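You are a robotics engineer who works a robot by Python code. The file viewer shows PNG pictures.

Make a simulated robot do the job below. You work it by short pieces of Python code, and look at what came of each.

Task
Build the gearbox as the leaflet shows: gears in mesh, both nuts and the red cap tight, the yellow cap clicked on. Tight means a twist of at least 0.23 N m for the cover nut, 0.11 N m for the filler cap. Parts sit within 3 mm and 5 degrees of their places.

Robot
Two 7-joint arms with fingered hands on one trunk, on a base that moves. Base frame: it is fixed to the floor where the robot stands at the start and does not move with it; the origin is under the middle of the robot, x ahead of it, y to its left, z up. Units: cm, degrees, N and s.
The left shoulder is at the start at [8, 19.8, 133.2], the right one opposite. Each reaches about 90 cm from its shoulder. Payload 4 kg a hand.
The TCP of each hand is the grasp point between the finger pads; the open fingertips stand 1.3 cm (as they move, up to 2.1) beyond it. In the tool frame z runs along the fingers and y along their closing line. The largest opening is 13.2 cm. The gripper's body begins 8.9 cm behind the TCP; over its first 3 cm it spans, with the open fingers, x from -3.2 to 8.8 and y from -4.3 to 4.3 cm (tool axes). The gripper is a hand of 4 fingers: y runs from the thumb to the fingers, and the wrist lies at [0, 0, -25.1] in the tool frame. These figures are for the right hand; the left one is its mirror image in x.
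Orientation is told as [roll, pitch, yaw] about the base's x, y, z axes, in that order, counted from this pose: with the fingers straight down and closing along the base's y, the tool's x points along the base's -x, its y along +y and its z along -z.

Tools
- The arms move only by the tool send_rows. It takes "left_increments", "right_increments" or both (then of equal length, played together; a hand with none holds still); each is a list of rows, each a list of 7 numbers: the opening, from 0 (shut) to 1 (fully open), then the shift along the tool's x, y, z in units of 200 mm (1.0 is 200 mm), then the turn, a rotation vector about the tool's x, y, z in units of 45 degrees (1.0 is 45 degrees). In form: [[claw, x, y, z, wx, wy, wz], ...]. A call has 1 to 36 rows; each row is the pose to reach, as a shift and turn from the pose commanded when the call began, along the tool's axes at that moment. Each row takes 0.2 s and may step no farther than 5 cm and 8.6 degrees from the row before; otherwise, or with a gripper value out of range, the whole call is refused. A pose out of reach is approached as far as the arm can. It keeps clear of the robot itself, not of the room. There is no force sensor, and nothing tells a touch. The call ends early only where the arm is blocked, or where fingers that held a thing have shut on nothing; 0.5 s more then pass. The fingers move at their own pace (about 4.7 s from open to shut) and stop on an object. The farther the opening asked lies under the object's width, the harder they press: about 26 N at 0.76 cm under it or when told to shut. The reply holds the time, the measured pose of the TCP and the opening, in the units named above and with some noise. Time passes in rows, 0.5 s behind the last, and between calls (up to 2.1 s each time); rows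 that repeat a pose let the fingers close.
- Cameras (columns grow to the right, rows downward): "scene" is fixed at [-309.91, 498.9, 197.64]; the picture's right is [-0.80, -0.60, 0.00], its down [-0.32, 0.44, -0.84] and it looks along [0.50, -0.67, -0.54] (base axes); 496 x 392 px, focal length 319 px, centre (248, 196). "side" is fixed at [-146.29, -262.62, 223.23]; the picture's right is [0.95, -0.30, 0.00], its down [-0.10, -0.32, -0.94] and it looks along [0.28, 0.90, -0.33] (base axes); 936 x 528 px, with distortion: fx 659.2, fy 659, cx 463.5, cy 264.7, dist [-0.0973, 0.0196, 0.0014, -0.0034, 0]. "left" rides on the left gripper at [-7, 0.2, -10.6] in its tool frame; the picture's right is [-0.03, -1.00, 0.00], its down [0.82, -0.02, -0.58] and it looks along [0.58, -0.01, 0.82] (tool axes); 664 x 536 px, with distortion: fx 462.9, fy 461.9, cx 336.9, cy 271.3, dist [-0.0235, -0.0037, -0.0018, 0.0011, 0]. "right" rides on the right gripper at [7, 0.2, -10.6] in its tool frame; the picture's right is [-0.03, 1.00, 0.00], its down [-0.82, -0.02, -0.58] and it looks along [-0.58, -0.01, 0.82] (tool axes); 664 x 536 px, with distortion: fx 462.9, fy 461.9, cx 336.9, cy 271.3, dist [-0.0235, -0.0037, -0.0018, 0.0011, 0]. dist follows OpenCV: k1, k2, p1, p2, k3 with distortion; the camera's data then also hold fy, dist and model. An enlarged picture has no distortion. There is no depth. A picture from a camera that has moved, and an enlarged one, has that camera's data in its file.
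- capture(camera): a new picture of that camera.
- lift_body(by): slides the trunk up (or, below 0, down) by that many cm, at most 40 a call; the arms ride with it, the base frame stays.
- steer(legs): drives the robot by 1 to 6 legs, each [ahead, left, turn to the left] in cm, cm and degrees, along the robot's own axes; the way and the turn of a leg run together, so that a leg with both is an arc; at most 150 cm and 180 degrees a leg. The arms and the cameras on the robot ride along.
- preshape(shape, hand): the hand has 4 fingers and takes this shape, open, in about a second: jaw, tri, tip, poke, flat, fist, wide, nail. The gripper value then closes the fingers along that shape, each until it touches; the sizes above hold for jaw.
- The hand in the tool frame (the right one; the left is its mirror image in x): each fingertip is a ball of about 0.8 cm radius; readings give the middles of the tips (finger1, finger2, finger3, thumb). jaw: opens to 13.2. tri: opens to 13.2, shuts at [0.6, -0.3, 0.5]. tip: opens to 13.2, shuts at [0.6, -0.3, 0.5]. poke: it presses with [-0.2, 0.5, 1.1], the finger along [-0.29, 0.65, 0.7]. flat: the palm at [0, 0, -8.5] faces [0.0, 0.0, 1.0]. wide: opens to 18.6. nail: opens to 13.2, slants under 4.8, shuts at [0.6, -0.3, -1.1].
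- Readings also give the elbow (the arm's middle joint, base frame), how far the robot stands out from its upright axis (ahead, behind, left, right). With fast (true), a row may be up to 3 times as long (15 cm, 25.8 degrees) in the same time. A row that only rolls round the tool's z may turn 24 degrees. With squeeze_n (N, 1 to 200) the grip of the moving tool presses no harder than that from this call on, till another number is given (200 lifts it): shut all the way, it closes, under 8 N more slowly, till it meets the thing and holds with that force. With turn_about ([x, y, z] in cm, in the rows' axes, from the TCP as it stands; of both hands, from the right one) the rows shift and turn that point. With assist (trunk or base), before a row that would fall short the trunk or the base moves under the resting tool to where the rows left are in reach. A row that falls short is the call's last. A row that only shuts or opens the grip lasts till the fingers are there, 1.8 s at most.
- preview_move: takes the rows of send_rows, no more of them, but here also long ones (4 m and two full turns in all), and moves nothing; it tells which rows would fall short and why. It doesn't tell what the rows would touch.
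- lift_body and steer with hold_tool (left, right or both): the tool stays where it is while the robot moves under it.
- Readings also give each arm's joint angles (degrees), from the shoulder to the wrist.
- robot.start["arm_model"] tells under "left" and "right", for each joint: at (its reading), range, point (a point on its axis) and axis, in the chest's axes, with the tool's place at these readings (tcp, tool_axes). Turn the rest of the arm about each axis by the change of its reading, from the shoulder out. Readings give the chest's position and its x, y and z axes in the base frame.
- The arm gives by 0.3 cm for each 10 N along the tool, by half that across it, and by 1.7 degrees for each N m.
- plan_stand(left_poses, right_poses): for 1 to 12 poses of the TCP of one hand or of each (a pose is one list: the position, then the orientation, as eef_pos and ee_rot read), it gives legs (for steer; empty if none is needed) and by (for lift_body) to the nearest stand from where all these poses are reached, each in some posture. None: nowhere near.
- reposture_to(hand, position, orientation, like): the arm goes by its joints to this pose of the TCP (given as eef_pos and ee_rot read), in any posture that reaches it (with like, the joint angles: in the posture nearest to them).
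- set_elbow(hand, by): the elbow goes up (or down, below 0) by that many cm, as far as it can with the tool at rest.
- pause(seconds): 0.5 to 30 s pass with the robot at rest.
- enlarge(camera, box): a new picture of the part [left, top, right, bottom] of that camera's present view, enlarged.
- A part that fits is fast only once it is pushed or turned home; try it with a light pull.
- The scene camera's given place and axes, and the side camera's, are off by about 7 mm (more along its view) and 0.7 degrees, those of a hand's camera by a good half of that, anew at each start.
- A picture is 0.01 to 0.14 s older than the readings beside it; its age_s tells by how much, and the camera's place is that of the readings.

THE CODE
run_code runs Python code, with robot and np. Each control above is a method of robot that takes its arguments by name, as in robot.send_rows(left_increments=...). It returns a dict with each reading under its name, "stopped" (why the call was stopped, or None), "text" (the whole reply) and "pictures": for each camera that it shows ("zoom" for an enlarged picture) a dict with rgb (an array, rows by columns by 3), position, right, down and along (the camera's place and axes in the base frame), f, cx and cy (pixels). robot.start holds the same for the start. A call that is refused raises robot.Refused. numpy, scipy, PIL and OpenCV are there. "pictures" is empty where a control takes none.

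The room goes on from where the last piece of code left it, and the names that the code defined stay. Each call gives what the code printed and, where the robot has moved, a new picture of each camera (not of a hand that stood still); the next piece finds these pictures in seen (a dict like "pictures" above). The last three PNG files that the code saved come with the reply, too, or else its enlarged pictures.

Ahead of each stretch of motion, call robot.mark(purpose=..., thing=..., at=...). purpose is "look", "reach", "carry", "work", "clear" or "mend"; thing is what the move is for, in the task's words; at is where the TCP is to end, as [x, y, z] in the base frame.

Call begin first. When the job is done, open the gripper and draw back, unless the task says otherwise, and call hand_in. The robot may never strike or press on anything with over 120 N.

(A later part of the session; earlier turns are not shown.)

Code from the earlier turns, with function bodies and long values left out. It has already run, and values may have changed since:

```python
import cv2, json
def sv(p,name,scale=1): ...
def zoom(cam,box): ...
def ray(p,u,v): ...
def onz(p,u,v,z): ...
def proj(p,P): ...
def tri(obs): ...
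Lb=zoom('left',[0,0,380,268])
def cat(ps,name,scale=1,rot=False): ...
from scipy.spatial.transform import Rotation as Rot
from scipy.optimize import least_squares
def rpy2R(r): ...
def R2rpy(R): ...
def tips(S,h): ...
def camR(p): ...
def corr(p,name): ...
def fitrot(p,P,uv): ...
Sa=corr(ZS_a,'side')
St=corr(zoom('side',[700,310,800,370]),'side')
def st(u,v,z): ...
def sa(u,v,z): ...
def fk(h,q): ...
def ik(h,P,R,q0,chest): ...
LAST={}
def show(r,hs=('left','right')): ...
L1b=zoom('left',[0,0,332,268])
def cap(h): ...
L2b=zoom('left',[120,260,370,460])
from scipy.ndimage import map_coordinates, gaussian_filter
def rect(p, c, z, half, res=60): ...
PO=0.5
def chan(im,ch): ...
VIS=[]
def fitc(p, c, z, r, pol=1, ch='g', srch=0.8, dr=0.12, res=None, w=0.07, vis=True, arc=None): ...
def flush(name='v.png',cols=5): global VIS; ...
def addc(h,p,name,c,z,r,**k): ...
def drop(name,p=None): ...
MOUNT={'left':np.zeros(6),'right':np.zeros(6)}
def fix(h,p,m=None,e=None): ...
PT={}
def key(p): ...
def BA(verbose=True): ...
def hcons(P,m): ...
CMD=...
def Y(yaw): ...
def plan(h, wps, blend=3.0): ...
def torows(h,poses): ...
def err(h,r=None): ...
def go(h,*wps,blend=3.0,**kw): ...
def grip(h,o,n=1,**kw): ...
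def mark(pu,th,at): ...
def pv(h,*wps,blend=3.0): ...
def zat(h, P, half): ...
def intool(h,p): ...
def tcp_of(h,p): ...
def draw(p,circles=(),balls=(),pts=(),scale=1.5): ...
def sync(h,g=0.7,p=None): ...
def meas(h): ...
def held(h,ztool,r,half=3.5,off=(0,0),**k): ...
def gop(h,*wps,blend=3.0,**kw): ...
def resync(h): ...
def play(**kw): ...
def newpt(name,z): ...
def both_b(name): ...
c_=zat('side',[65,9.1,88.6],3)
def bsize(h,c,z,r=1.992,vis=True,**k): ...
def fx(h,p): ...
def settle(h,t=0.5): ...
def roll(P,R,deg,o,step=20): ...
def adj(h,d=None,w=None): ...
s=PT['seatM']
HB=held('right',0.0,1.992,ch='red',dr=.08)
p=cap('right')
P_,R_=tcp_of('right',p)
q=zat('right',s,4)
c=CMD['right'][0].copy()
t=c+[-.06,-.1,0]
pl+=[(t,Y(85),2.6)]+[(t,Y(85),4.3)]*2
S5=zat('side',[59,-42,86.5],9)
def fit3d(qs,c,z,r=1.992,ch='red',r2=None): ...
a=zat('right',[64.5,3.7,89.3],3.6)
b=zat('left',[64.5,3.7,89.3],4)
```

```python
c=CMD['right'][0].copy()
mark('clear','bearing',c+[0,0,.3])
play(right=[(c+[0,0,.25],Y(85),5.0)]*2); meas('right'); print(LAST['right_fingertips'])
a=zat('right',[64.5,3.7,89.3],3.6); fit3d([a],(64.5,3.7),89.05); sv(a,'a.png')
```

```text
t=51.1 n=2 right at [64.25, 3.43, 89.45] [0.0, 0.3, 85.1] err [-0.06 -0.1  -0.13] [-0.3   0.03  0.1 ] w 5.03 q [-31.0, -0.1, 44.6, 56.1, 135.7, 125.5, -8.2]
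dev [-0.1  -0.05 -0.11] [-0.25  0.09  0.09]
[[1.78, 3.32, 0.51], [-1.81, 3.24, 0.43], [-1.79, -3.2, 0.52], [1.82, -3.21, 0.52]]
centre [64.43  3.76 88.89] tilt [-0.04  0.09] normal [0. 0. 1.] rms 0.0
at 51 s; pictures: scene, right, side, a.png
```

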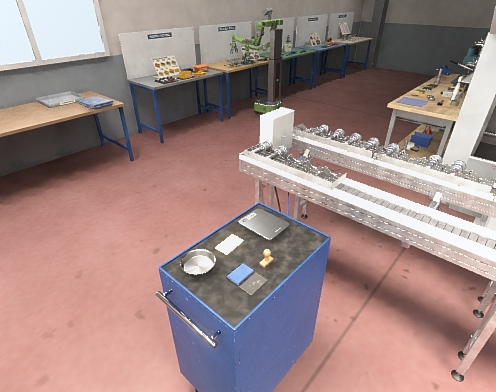

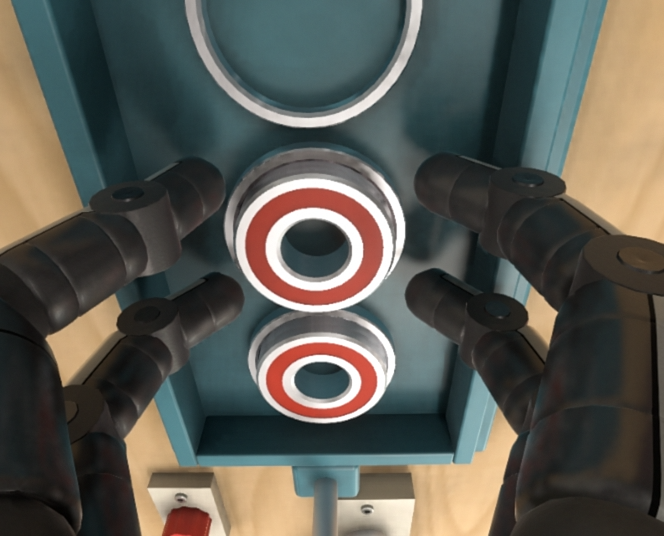

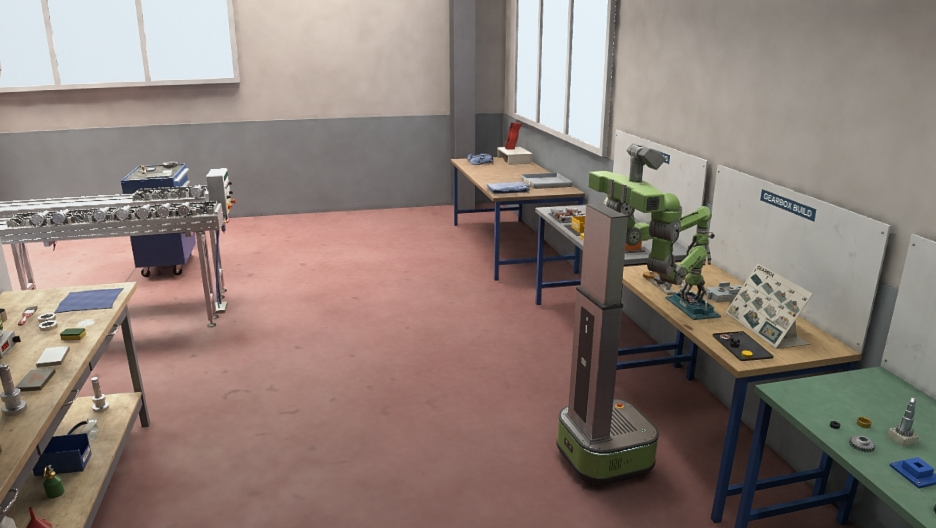

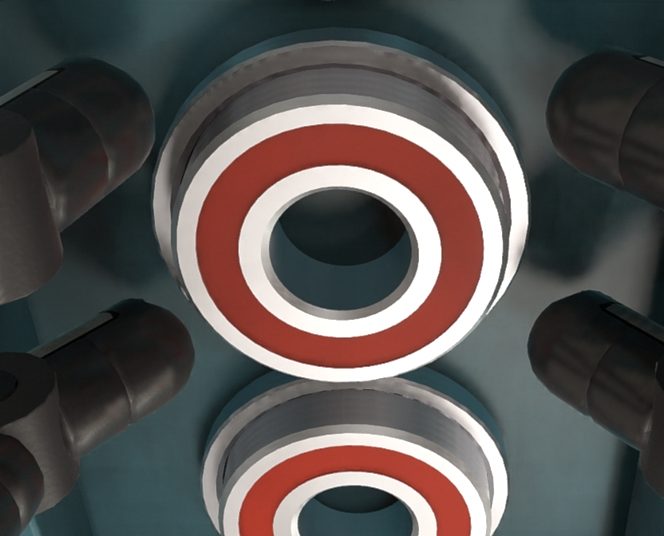

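```python
SIDE0=robot.start['pictures']['side']
def rawside(p):
    q=dict(p); q.pop('raw',None)
    for k in ('position','right','down','along'): q[k]=SIDE0[k]
    return q
so=[(rawside(St),449/1.7,390/1.7,PT['b1']),(rawside(St),781/1.7,447/1.7,PT['b2']),(rawside(St),946/1.7,545/1.7,[64.91,-49.5,86.95]),(rawside(St),528/1.7,354/1.7,PT['nut1']),(rawside(St),667/1.7,327/1.7,PT['nut2']),
    (rawside(Sa),771/1.5,522/1.5,PT['studR']),(rawside(Sa),487/1.5,333/1.5,PT['studL']),(rawside(Sa),668/1.5,592/1.5,PT['seatR']),(rawside(Sa),597/1.5,543/1.5,PT['seatM'])]
MOUNT['side']=np.zeros(6)
f=lambda m:np.r_[np.concatenate([np.cross(ray(fix('side',p,m),u,v)[1],np.array(P)-fix('side',p,m)['position']) for p,u,v,P in so])/.05,m/np.array([.7,.7,1.5,.7,.7,.7])]
s_=least_squares(f,np.zeros(6)); MOUNT['side']=s_.x; print(s_.x,np.linalg.norm(s_.fun[:-6].reshape(-1,3),axis=1)*.05)
def grid(im,c,half,res,step=1,lab=5):
    im=im.copy(); n=im.shape[0]
    for x in range(int(np.ceil(c[0]-half)),int(c[0]+half)+1):
        for y in range(int(np.ceil(c[1]-half)),int(np.floor(c[1]+half))+1):
            u=(n-1)/2-(y-c[1])*res; v=(n-1)/2-(x-c[0])*res; cv2.circle(im,(int(round(u)),int(round(v))),1,(0,255,255),-1)
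            if x%lab==0 and y%lab==0: cv2.putText(im,f'{x},{y}',(int(u)+2,int(v)-2),0,.4,(0,255,255),1)
    return im
S5=fix('side',rawside(S5)); c0=(59,-43)
cat([grid(np.clip(rect(S5,c0,86.15,16,30)*1.8,0,255).astype('uint8'),c0,16,30)],'a.png')
b1=fitc(S5,(56.3,-34.85),86.95,1.99,ch='red',srch=1,dr=.03)[0]; print(b1); VIS.clear()
```

```text
[ 0.09 -0.03 -0.45 -0.32  0.18  0.09] [0.02 0.05 0.05 0.03 0.03 0.04 0.1  0.08 0.02]
[ 56.39 -34.82  86.95]
at 51 s; pictures: a.png
```

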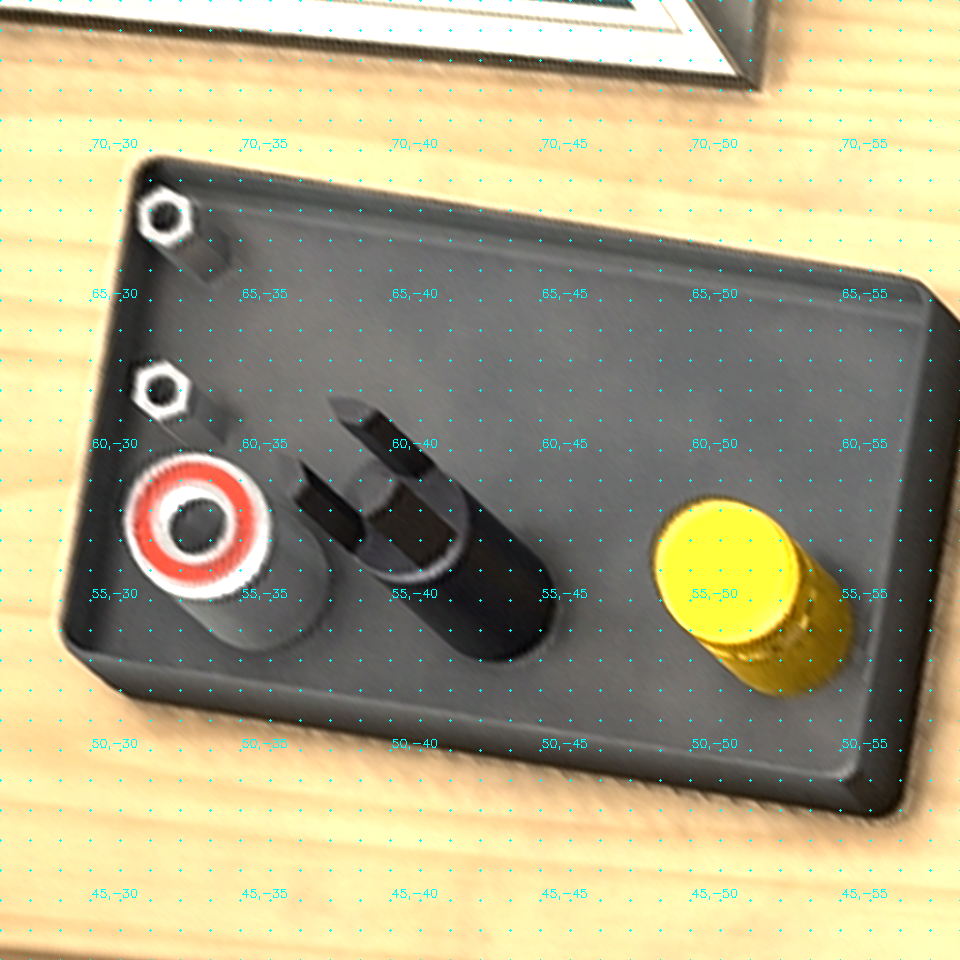

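```python
adj('right',d=np.array([-.08,0,-.05]),w=np.array([-.12,.05,.05]))
c=CMD['right'][0].copy()
mark('reach','bearing',[b1[0],b1[1],87])
gop('right',(c+[0,0,3.5],None,5.0,2),([64,0,97.5],80),([61,-16,97.5],40),([b1[0],b1[1]+.5,92],-7),([b1[0],b1[1],89.5],None,None,2),([b1[0],b1[1],88.6],None,None,1.2))
d,w=meas('right'); b1=bsize('right',b1,86.95); flush()
```

```text
t=55.5 n=18 right at [56.43, -34.84, 88.63] [0.0, 0.0, -6.9] err [ 0.04 -0.02  0.03] [0.  0.  0.1] w 5.05 q [26.2, -20.1, 42.0, 83.9, 130.5, 133.9, 21.2]
dev [ 0.08 -0.08  0.01] [ 0.   -0.04  0.07]
by size [ 56.25 -35.    86.95] 1.0 on axis [ 56.34 -35.02  86.76]
at 56 s; pictures: scene, right, side, v.png
```

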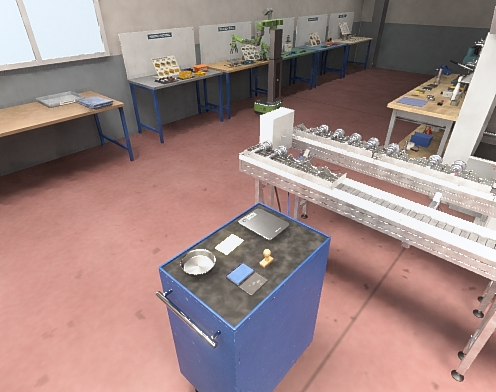

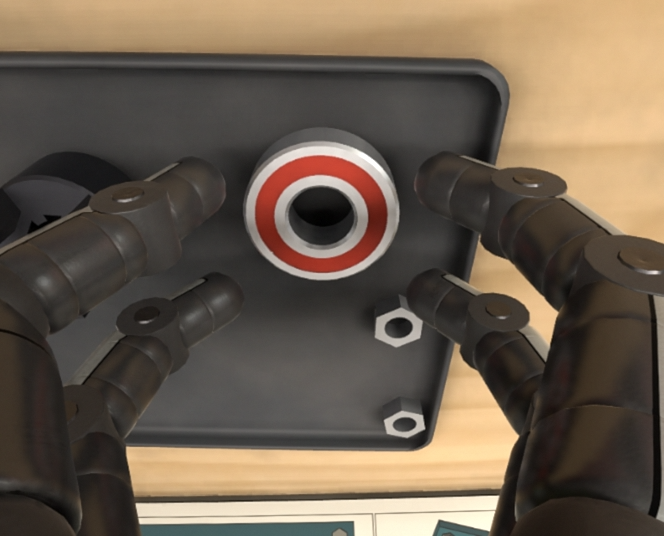

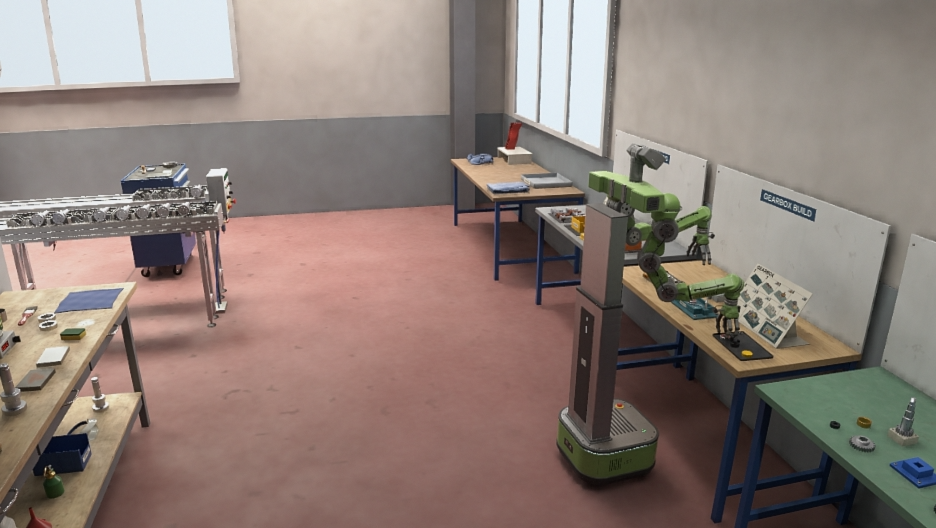

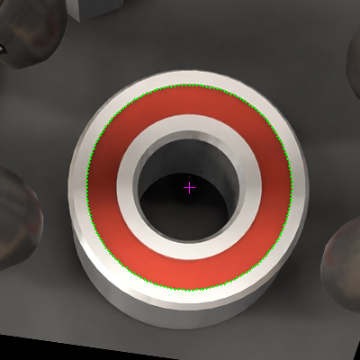

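```python
NUT1=fitc(zat('right',[61.5,-32.5,86.36],2.5),(61.5,-32.6),86.36,.528,pol=-1,srch=1)[0]; NUT2=fitc(zat('right',[67.3,-32.5,86.36],2.5),(67.3,-32.6),86.36,.528,pol=-1,srch=1)[0]; print(NUT1,NUT2)
NUTV=zat('right',[64.5,-32.5,86.3],4)
go('right',([b1[0]-.07,b1[1]+.07,86.97],None,4.7,.7),blend=1.5)
d,w=meas('right')
assert d[2]<.2
grip('right',2.6,2); meas('right'); HB=held('right',0.0,1.992,ch='red',dr=.08); flush()
mark('reach','brass gear',[66,45.6,94])
r=robot.preshape(shape='tri',hand='left'); show(r); print(r['left_fingertips']); sv(cap('left'),'a.png')
```

```text
[ 61.51 -32.95  86.36] [ 67.33 -33.06  86.36]
t=56.6 n=4 right at [56.19, -34.87, 86.95] [0.1, 0.1, -7.0] err [ 0.01  0.06 -0.02] [ 0.11  0.09 -0.  ] w 4.65 q [26.5, -19.4, 39.2, 83.9, 133.0, 130.2, 23.5]
dev [-0.01  0.07  0.06] [ 0.11  0.07 -0.  ]
t=57.8 n=2 right at [56.19, -34.87, 86.92] [0.0, 0.1, -6.9] err [ 0.01  0.06 -0.05] [0.01 0.1  0.1 ] w 3.14 q [26.5, -19.4, 39.2, 83.9, 133.0, 130.1, 23.5]
tips [[1.82, 2.24, 0.4], [-1.74, 2.2, 0.39], [-1.77, -2.09, 0.38], [1.87, -2.09, 0.39]]
dev [-0.    0.06  0.03] [0.06 0.07 0.06]
in tool (by z) [ 0.03 -0.01  0.  ] r 1.995 1.0 (by size) [ 0.04 -0.01 -0.02]
t 58.7 stopped None
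left [79.52, 21.85, 104.65] [0.0, 0.0, 0.0] w 13.2 q [2.1, 22.8, 59.8, 23.7, 50.4, -135.1, 138.3]
right [56.2, -34.87, 86.94] [0.0, 0.0, -6.9] w 3.14 q [26.5, -19.4, 39.2, 83.9, 133.0, 130.1, 23.5]
[[-1.81, 7.38, 0.5], [1.81, 7.47, 0.5], [1.84, -7.46, 0.46], [-1.84, -7.46, 0.47]]
at 59 s; pictures: scene, right, side, v.png, a.png
```

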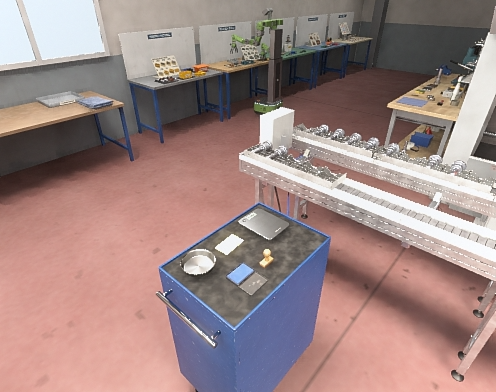

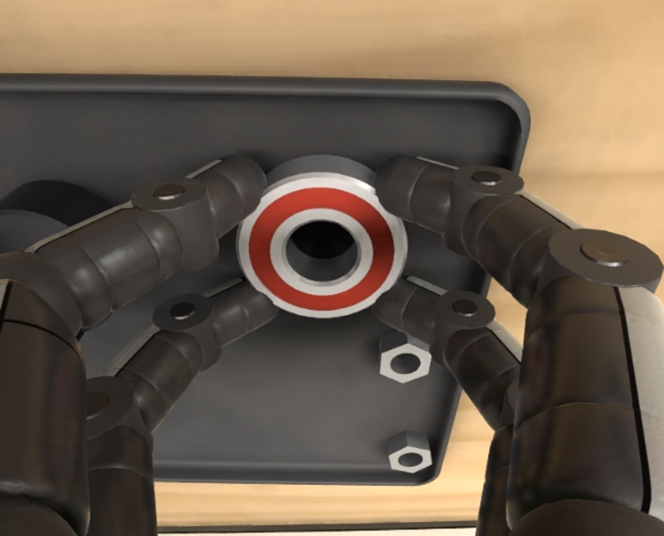

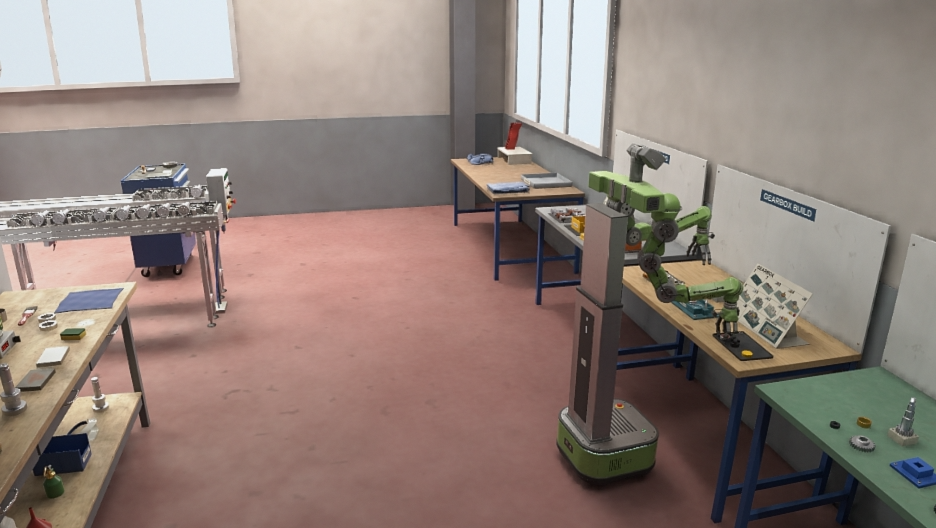

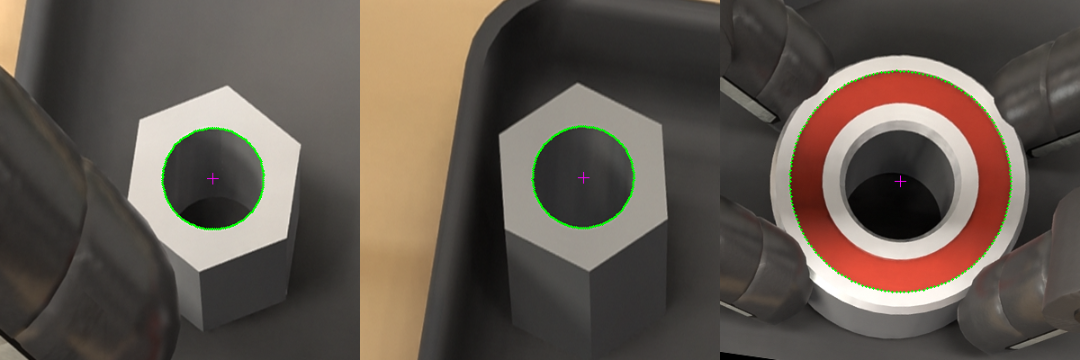

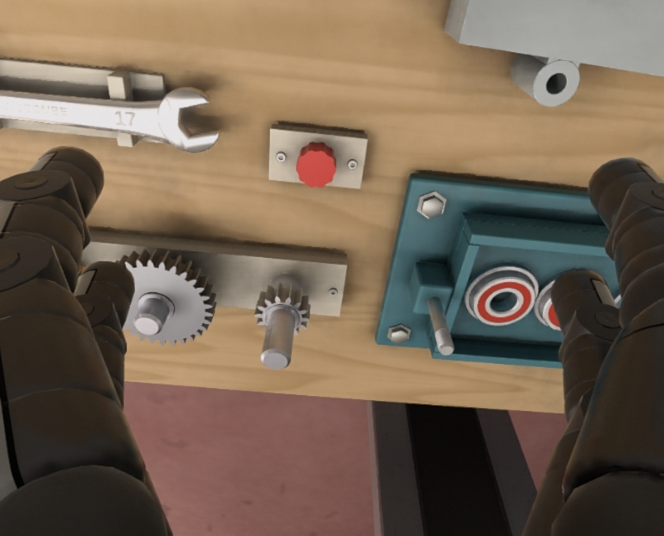

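```python
c=CMD['right'][0].copy(); s=PT['seatR']; t=s-Y(85)@np.array([.04,-.01,0])
mark('carry','bearing',[t[0],t[1],89.4])
pr=plan('right',[(c+[0,0,3.5],None,None,1.6),([61,-19,97.8],55),([t[0],t[1]-2,97.8],85),([t[0],t[1],94.5],85,None,2.5),([t[0],t[1],90.2],85,None,1.4)])
pl=plan('left',[([66.03,45.7,101],-95,3.8,2.0,6)])
print(robot.preview_move(left_increments=torows('left',pl+[pl[-1]]*(len(pr)-len(pl))),right_increments=torows('right',pr))['text'].split('\n')[0])
play(left=pl,right=pr)
meas('right'); meas('left'); print(LAST['left_fingertips'])
HB=held('right',0.0,1.992,ch='red',dr=.08)
p=cap('right'); P_,R_=tcp_of('right',p); print('bearing',P_+R_@HB[1],s)
q=zat('right',s,4); cat([draw(q,circles=[(s,2.73)])],'a.png'); VIS.clear()
```

```text
every row is in reach
t=63.9 n=20 left at [65.76, 45.67, 101.22] [-0.1, -0.1, -94.7] err [-0.27 -0.03  0.22] [-0.09  0.11  0.3 ] w 3.61 q [32.6, 8.0, 50.9, 55.8, 64.4, -153.0, 26.9]
t=63.9 n=20 right at [63.96, -2.18, 90.18] [-0.2, 0.0, 85.0] err [ 0.02  0.08 -0.02] [-0.02 -0.2   0.  ] w 3.13 q [-24.3, -6.3, 44.9, 65.1, 132.9, 130.1, -17.7]
dev [ 0.02 -0.02  0.08] [ 0.01 -0.19 -0.  ]
dev [-0.23 -0.    0.16] [-0.11  0.1   0.28]
[[-1.82, 2.63, 0.57], [1.79, 2.65, 0.55], [1.86, -2.63, 0.64], [-1.78, -2.76, 0.56]]
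in tool (by z) [ 0.03 -0.02  0.  ] r 1.997 1.0 (by size) [ 0.04 -0.02 -0.03]
bearing [63.99 -2.42 90.4 ] [63.95 -2.3  88.14]
at 64 s; pictures: scene, right, left, side, a.png
```

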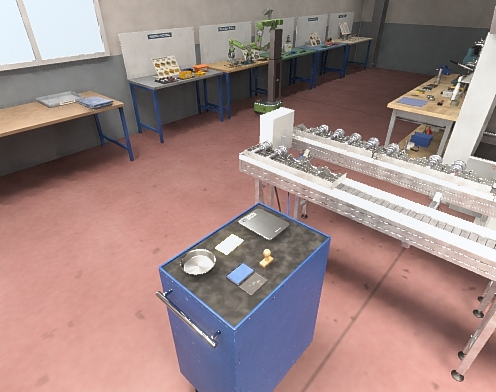

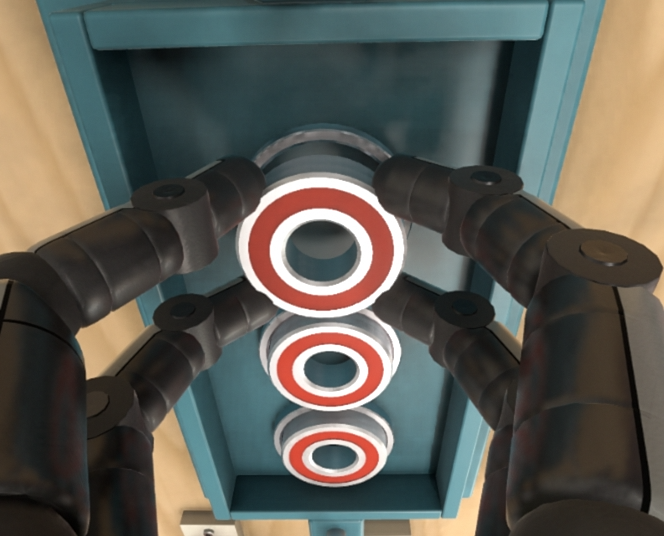

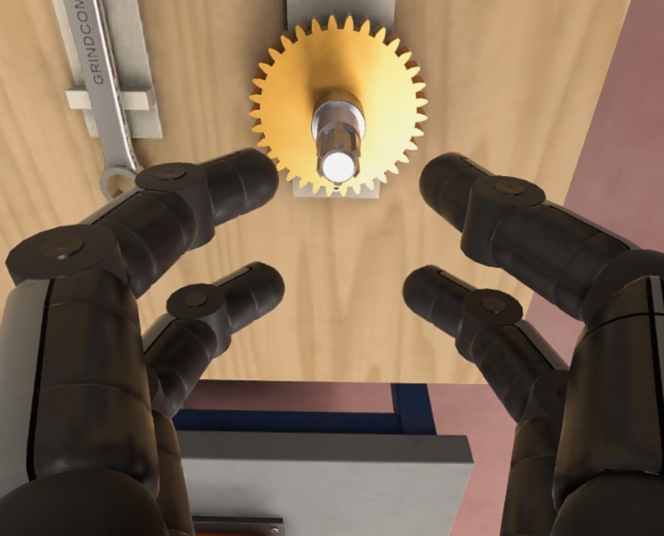

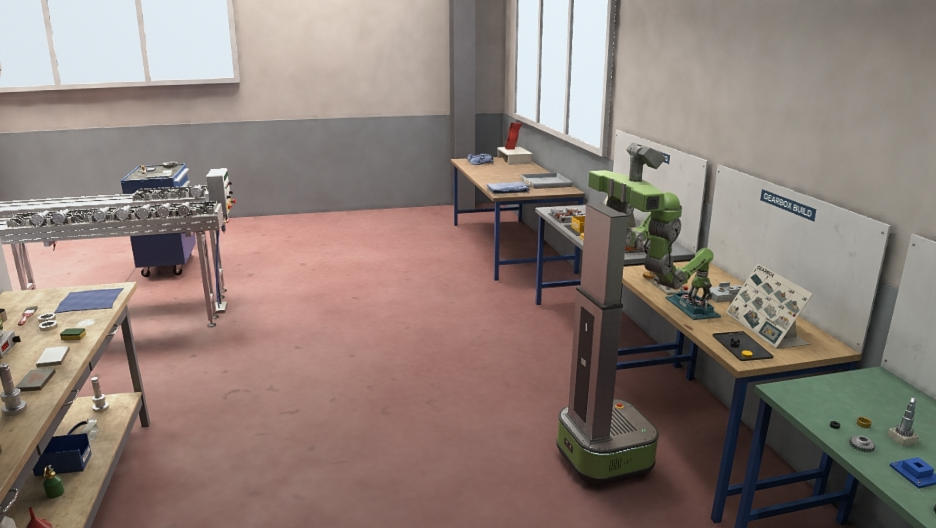

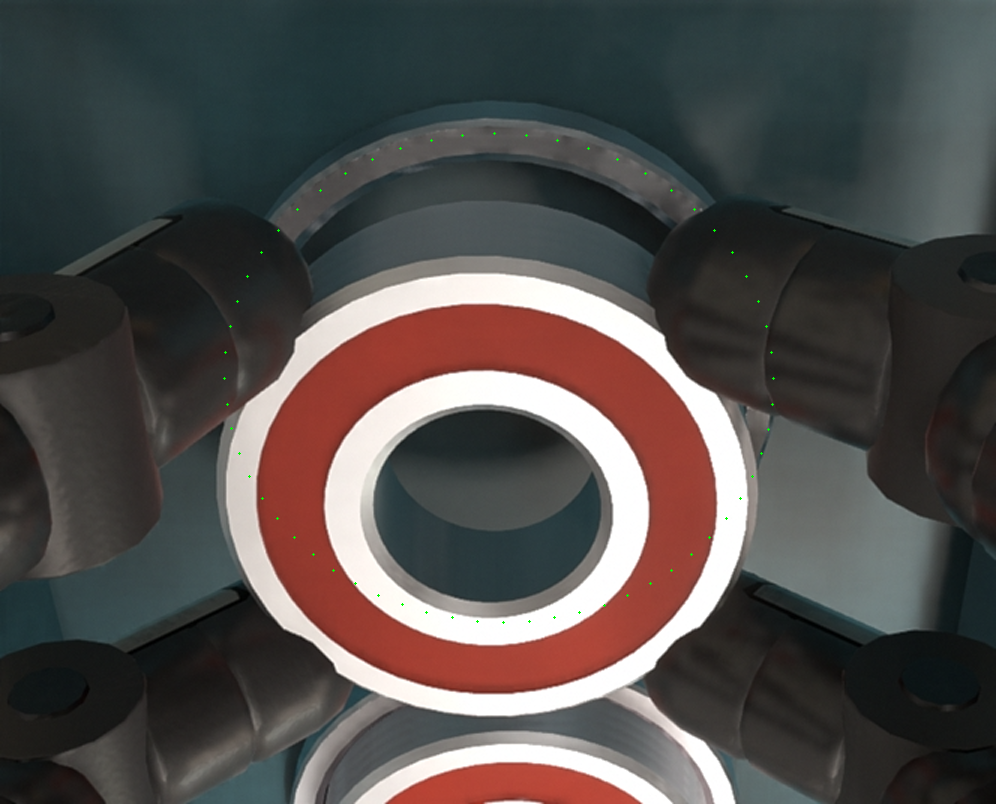

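```python
c=CMD['right'][0].copy(); t=c+[-.02,0,0]; t[2]=89.36
pl=plan('right',[(t,85,None,.35)],blend=1); pl+=[(t,Y(85),2.6)]+[(t+[0,0,.05],Y(85),5.0)]*3
play(right=pl); meas('right'); print(LAST['right_fingertips'])
for n in ('seatR','seatM','seatL'): fit3d([zat('right',[PT[n][0],PT[n][1],89],3.6)],PT[n],88.95)
LB=zat('left',[66,45.7,89],6); sv(LB,'a.png',1.8)
def zs(P,half):
    p=fix('side',SIDE0); uv=proj(p,P)[0]; d=np.dot(np.array(P)-p['position'],p['along']); s=max(half*p['f']/d,44); return fix('side',zoom('side',[uv[0]-s*1.77,uv[1]-s,uv[0]+s*1.77,uv[1]+s]))
def crop(p,P,half,size=700):
    uv=proj(p,P)[0]; d=np.dot(np.array(P)-p['position'],p['along']); s=half*p['f']/d; k=size/(2*s)
    M=np.float32([[k,0,size/2-k*uv[0]+(k-1)*.5],[0,k,size/2-k*uv[1]+(k-1)*.5]]); q=dict(p); q.pop('raw',None); q['rgb']=cv2.warpAffine(np.asarray(p['rgb']).astype('uint8'),M,(size,size),flags=cv2.INTER_LANCZOS4)
    q['f']=p['f']*k; q['cx']=(p['cx']-uv[0])*k+size/2; q['cy']=(p['cy']-uv[1])*k+size/2
    if 'fy' in p: q['fy']=p['fy']*k
    return q
SG=fix('side',rawside(c_)); SGc=crop(SG,[65.2,35.5,90],12,1200); sv(SGc,'b.png')
```

```text
t=66.3 n=7 right at [63.9, -2.26, 89.37] [-0.2, 0.0, 85.0] err [-0.02 -0.   -0.04] [-0.02 -0.2  -0.  ] w 4.94 q [-24.4, -6.0, 43.6, 65.1, 134.0, 128.5, -16.6]
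dev [ 0.    0.   -0.07] [-0.01 -0.14 -0.02]
[[1.84, 3.3, 0.56], [-1.76, 3.3, 0.52], [-1.77, -3.33, 0.54], [1.89, -3.3, 0.59]]
centre [63.94 -2.27 88.78] tilt [0.03 0.11] normal [ 0. -0.  1.] rms 0.0
centre [64.49  3.75 88.79] tilt [-0.    0.17] normal [0. 0. 1.] rms 0.0
centre [64.97  9.29 88.79] tilt [0.01 0.12] normal [ 0. -0.  1.] rms 0.0
at 66 s; pictures: scene, right, side, a.png, b.png
```

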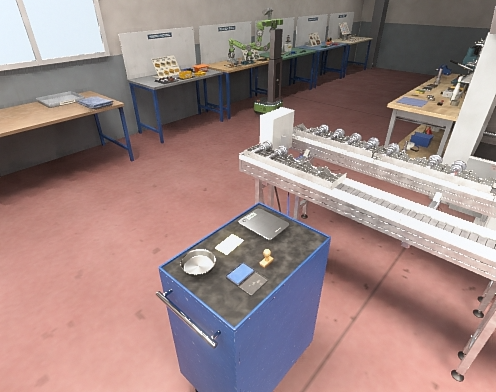

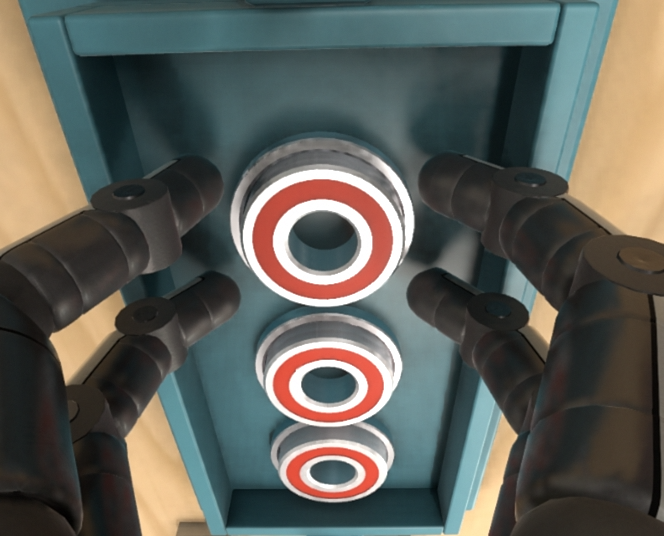

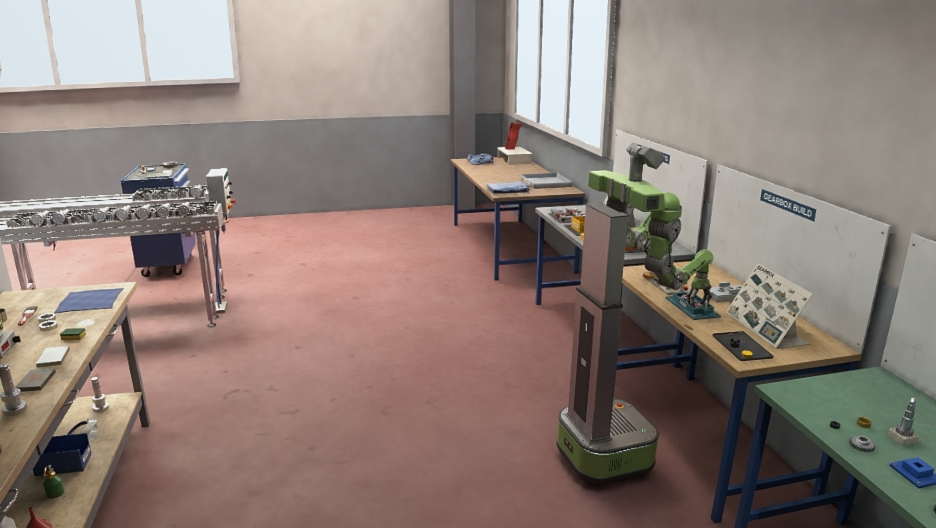

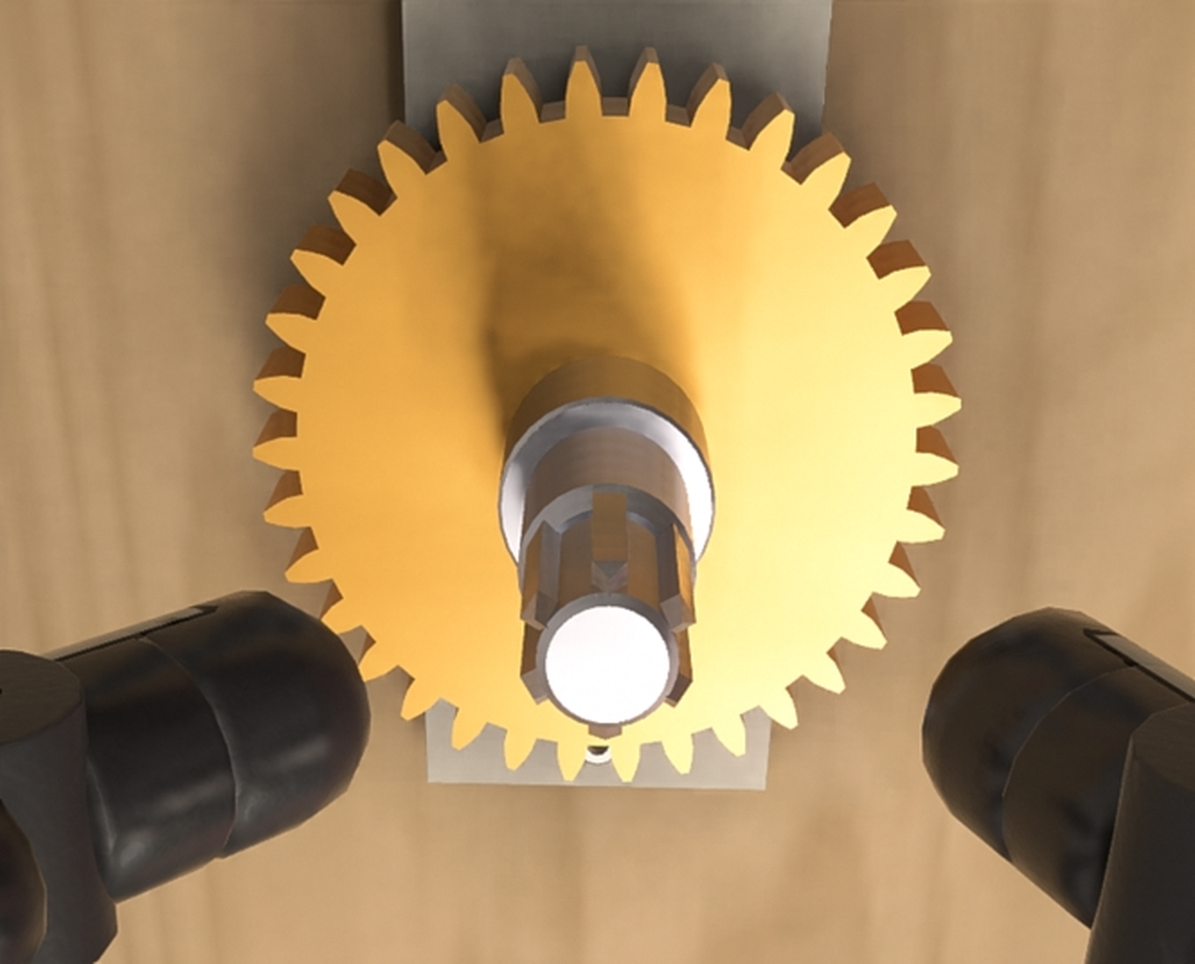

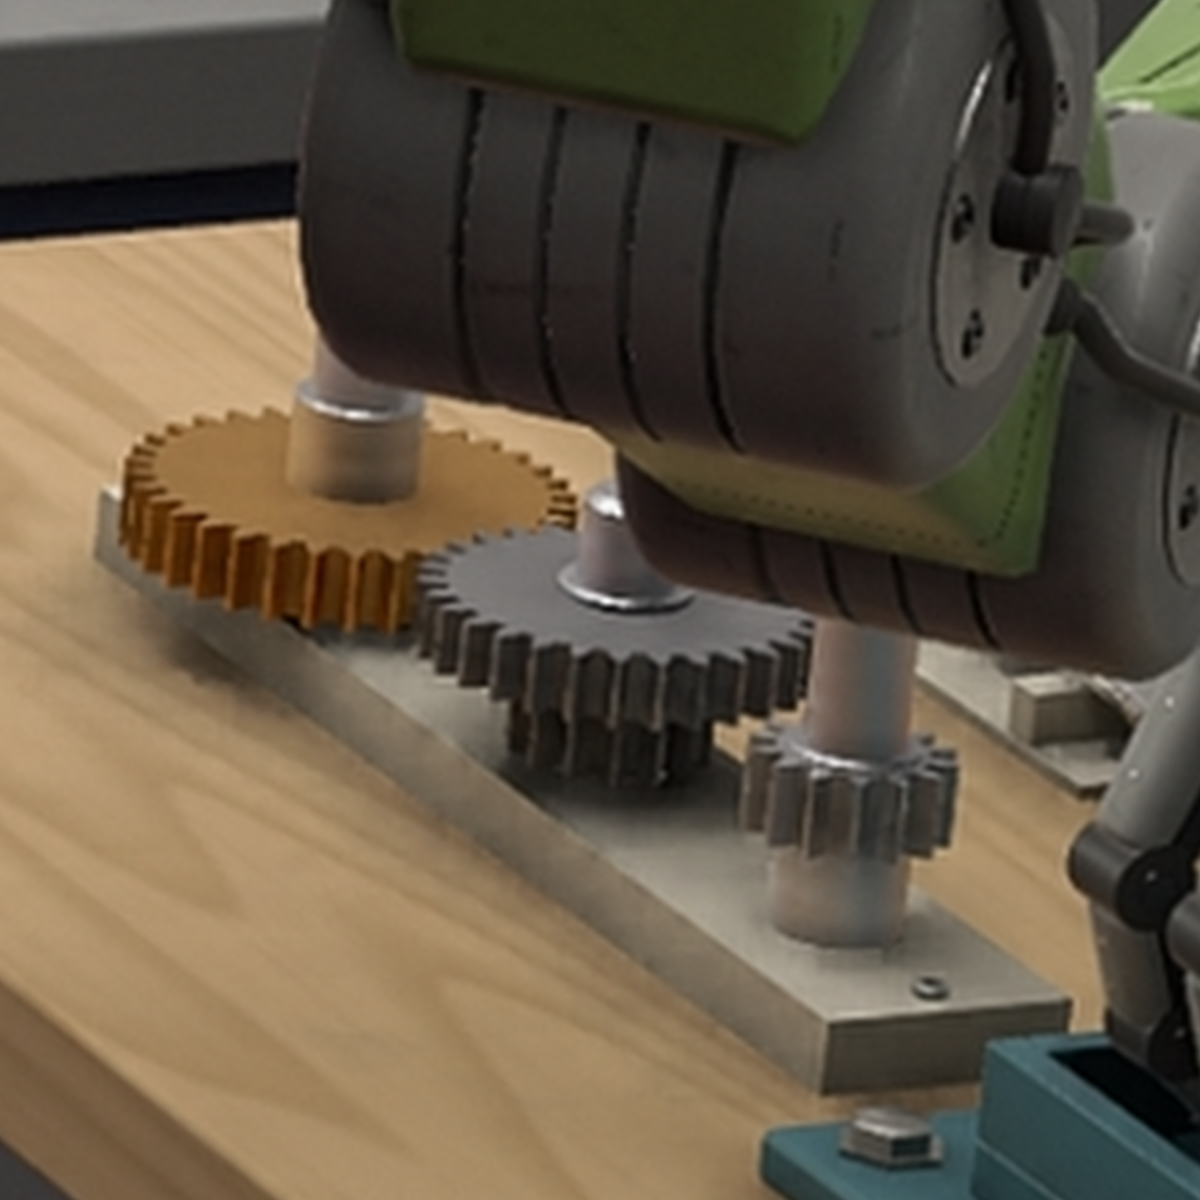

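```python
def zon(p,u,v,xy):
    o,d=ray(p,u,v); t=np.dot(np.array(xy[:2])-o[:2],d[:2])/np.dot(d[:2],d[:2]); return o+t*d
for n,xy,uvs in (('pin',PT['pinTop'],[(838,921),(848,820),(852,742)]),('dark',PT['darkTop'],[(625,590),(622,655),(612,748)]),('brass',(66.03,45.7),[(352,480),(347,555),(360,400)])):
    print(n,[zon(SGc,*uv,xy) for uv in uvs])
print('rack corner',onz(SGc,822,1092,85.25),zon(SGc,828,1020,onz(SGc,822,1092,85.25)))
q=fix('right',cap('right')); print('wall top corner',tri([(q,583,2),(fix('side',rawside(Sa)),625/1.5,627/1.5)]))
def gearfit(q,c,z,N,rtip,ch='g',vis=True,srch=.6,fixc=False,pol=1):
    # match a toothed outline in the top view; gives centre and the angle of one tooth (deg, base frame)
    half=rtip+srch+.4; res=220/half; im=rect(q,c,z,half,res); n=im.shape[0]; g=gaussian_filter(chan(im,ch),1.0); gy,gx=np.gradient(g)
    ok=cv2.erode((im.sum(2)>0).astype('uint8'),np.ones((7,7)))>0; mag=np.hypot(gx,gy); s=np.percentile(mag,85)+1e-6; nx=gx/(mag+s)*ok; ny=gy/(mag+s)*ok
    dr=np.array([.05,.12,.2,.28,.36,.44]); hw=np.interp(dr,[0,.12,.25,.45],[.05,.11,.16,.2])
    def score(x,nx,ny):
        cx,cy,ph,k=x; rr=(rtip-dr)*k; tot=0
        for sg in(1,-1):
            a=np.radians(ph)+2*np.pi*np.arange(N)[:,None]/N+sg*hw/(rtip-dr)
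            X=cx+rr*np.cos(a); Yy=cy+rr*np.sin(a); U=(n-1)/2-Yy*res; V=(n-1)/2-X*res
            tx,ty=-np.sin(a)*sg,np.cos(a)*sg
            v=(map_coordinates(nx,[V,U],order=1)*ty+map_coordinates(ny,[V,U],order=1)*tx); tot+=(v*pol if pol else abs(v)).mean()
        return -tot/2
    bx,by=gaussian_filter(nx,1.5),gaussian_filter(ny,1.5); G=[0.] if fixc else np.arange(-srch,srch+.01,.1)
    x=min(([a,b,ph,1] for a in G for b in G for ph in np.arange(0,360/N,360/N/8)),key=lambda x:score(x,bx,by))
    from scipy.optimize import minimize
    for X_,Y_ in((bx,by),(nx,ny)):
        x=np.array(x); s_=minimize(score,x,args=(X_,Y_),method='Nelder-Mead',options=dict(initial_simplex=np.vstack([x,x+np.diag([.04,.04,20/N,.01])]),xatol=1e-3)); x=s_.x
    if vis:
        o=im.copy()
        for a in np.radians(x[2])+2*np.pi*np.arange(N)/N: cv2.circle(o,(int(round((n-1)/2-(x[1]+rtip*x[3]*np.sin(a))*res)),int(round((n-1)/2-(x[0]+rtip*x[3]*np.cos(a))*res))),2,(0,255,0),-1)
        VIS.append(cv2.resize(o,(360,360)))
    C=np.array([c[0]+x[0],c[1]+x[1],z]); print('gear',C,'phase',round(x[2]%(360/N),2),'of',round(360/N,2),'scale',round(x[3],3),'score',round(-s_.fun,2)); return C,x[2]%(360/N),x[3]
gB=gearfit(LB,(66,45.7),88.7,34,4.47)
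gD=gearfit(fx('left',L1b),PT['darkTop'],90.6,30,3.97); gearfit(fx('left',L2b),PT['darkTop'],90.6,30,3.97,ch='b')
gP=gearfit(fx('left',L1b),PT['pinTop'],90.6,14,1.97,srch=.2); gearfit(fx('left',Lb),PT['pinTop'],90.6,14,1.97,srch=.2)
print(fitc(LB,(66,45.7),95.3,.6,srch=.6,dr=.2))
flush(cols=3)
```

```text
pin [array([64.44, 25.63, 86.97]), array([64.41, 25.65, 89.09]), array([64.34, 25.7 , 90.71])]
dark [array([65.13, 34.62, 90.54]), array([65.2 , 34.57, 89.16]), array([65.2 , 34.57, 87.17])]
brass [array([66.13, 45.63, 88.83]), array([66.17, 45.6 , 87.19]), array([66.12, 45.64, 90.58])]
rack corner [61.64 21.7  85.25] [61.61 21.72 86.75]
wall top corner (array([57.85, -7.63, 89.37]), [0.16, 0.16])
gear [65.92 45.81 88.7 ] phase 5.83 of 10.59 scale 1.004 score 0.81
gear [65.14 34.5  90.6 ] phase 7.17 of 12.0 scale 0.992 score 0.6
gear [65.44 34.5  90.6 ] phase 7.19 of 12.0 scale 0.981 score 0.67
gear [64.38 25.66 90.6 ] phase 8.03 of 25.71 scale 1.012 score 0.62
gear [64.37 25.65 90.6 ] phase 8.0 of 25.71 scale 1.004 score 0.55
(array([65.95, 45.82, 95.3 ]), np.float64(0.6047503423984061), np.float64(0.99))
at 66 s; pictures: v.png
```

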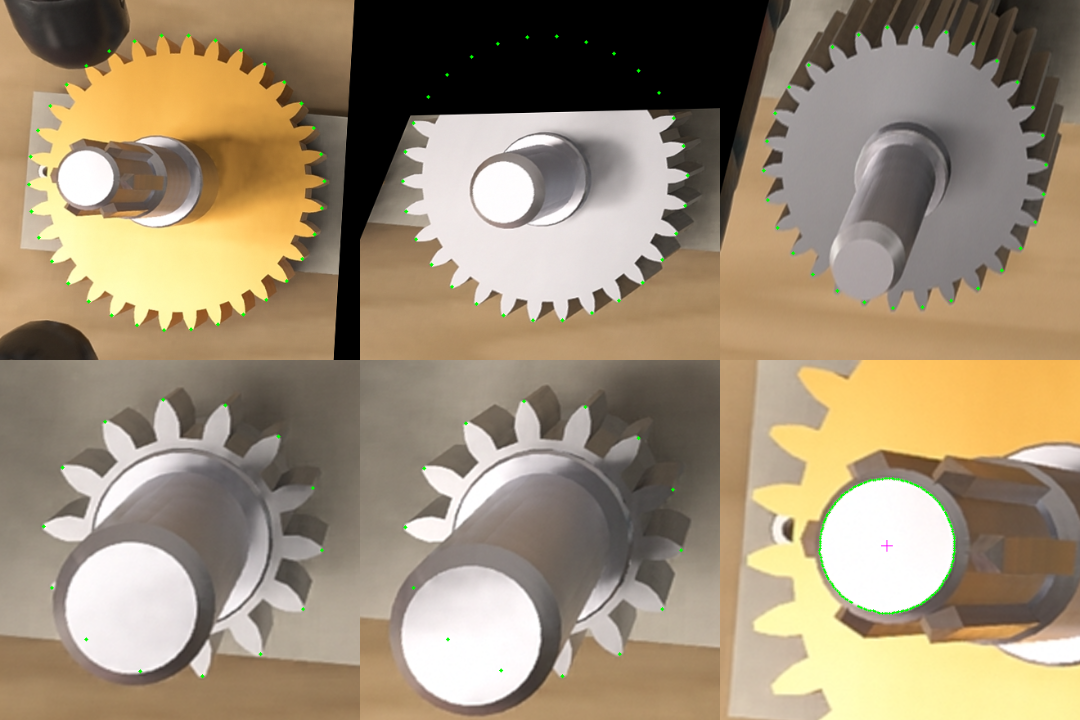

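```python
BR={'R':np.array([63.95,-2.31,88.9]),'M':np.array([64.47,3.67,88.9]),'L':np.array([64.95,9.16,88.9])}
adj('left',d=np.array([-.2,0,.15]),w=np.array([-.1,.1,.25]))
c=CMD['right'][0].copy()
mark('reach','brass gear',[65.95,45.78,88.6])
pr=plan('right',[(c+[0,0,3.5],None,5.0,2),([63.9,-3.5,97.3],None,7),([63.3,-15,97.5],),([62.5,-22,97],85,None,3)])
pl=plan('left',[([65.95,45.78,91.5],-95,9.7,.85),([65.95,45.78,88.6],-95,None,.9)])
play(left=pl,right=pr); meas('left'); print(LAST['left_fingertips'])
q=zat('left',[66,45.8,88.65],6); C,ph,k=gearfit(q,(65.95,45.8),88.65,34,4.47); P_,R_=tcp_of('left',q); print(R_.T@(C-P_)); flush()
cat([draw(intool('left',cap('left')),balls=[(t,.8) for t in LAST['left_fingertips']])],'a.png')
```

```text
t=70.1 n=17 left at [65.99, 45.67, 88.56] [0.1, 0.0, -95.4] err [ 0.04 -0.11 -0.04] [-0.01 -0.1  -0.4 ] w 9.08 q [32.5, 12.5, 27.8, 59.4, 43.1, -123.6, 5.1]
t=70.1 n=17 right at [62.51, -21.95, 96.95] [-0.2, 0.0, 85.0] err [ 0.01  0.05 -0.05] [-0.02 -0.2   0.  ] w 7.0 q [3.7, -25.0, 68.8, 67.7, 122.6, 144.7, -56.1]
dev [ 0.01 -0.06 -0.05] [ 0.03 -0.1  -0.29]
[[-1.74, 5.58, 0.55], [1.8, 5.61, 0.5], [1.79, -5.61, 0.51], [-1.79, -5.62, 0.54]]
gear [65.95 45.7  88.65] phase 5.94 of 10.59 scale 1.003 score 0.6
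[-0.06  0.02 -0.1 ]
at 71 s; pictures: scene, right, left, side, v.png, a.png
```

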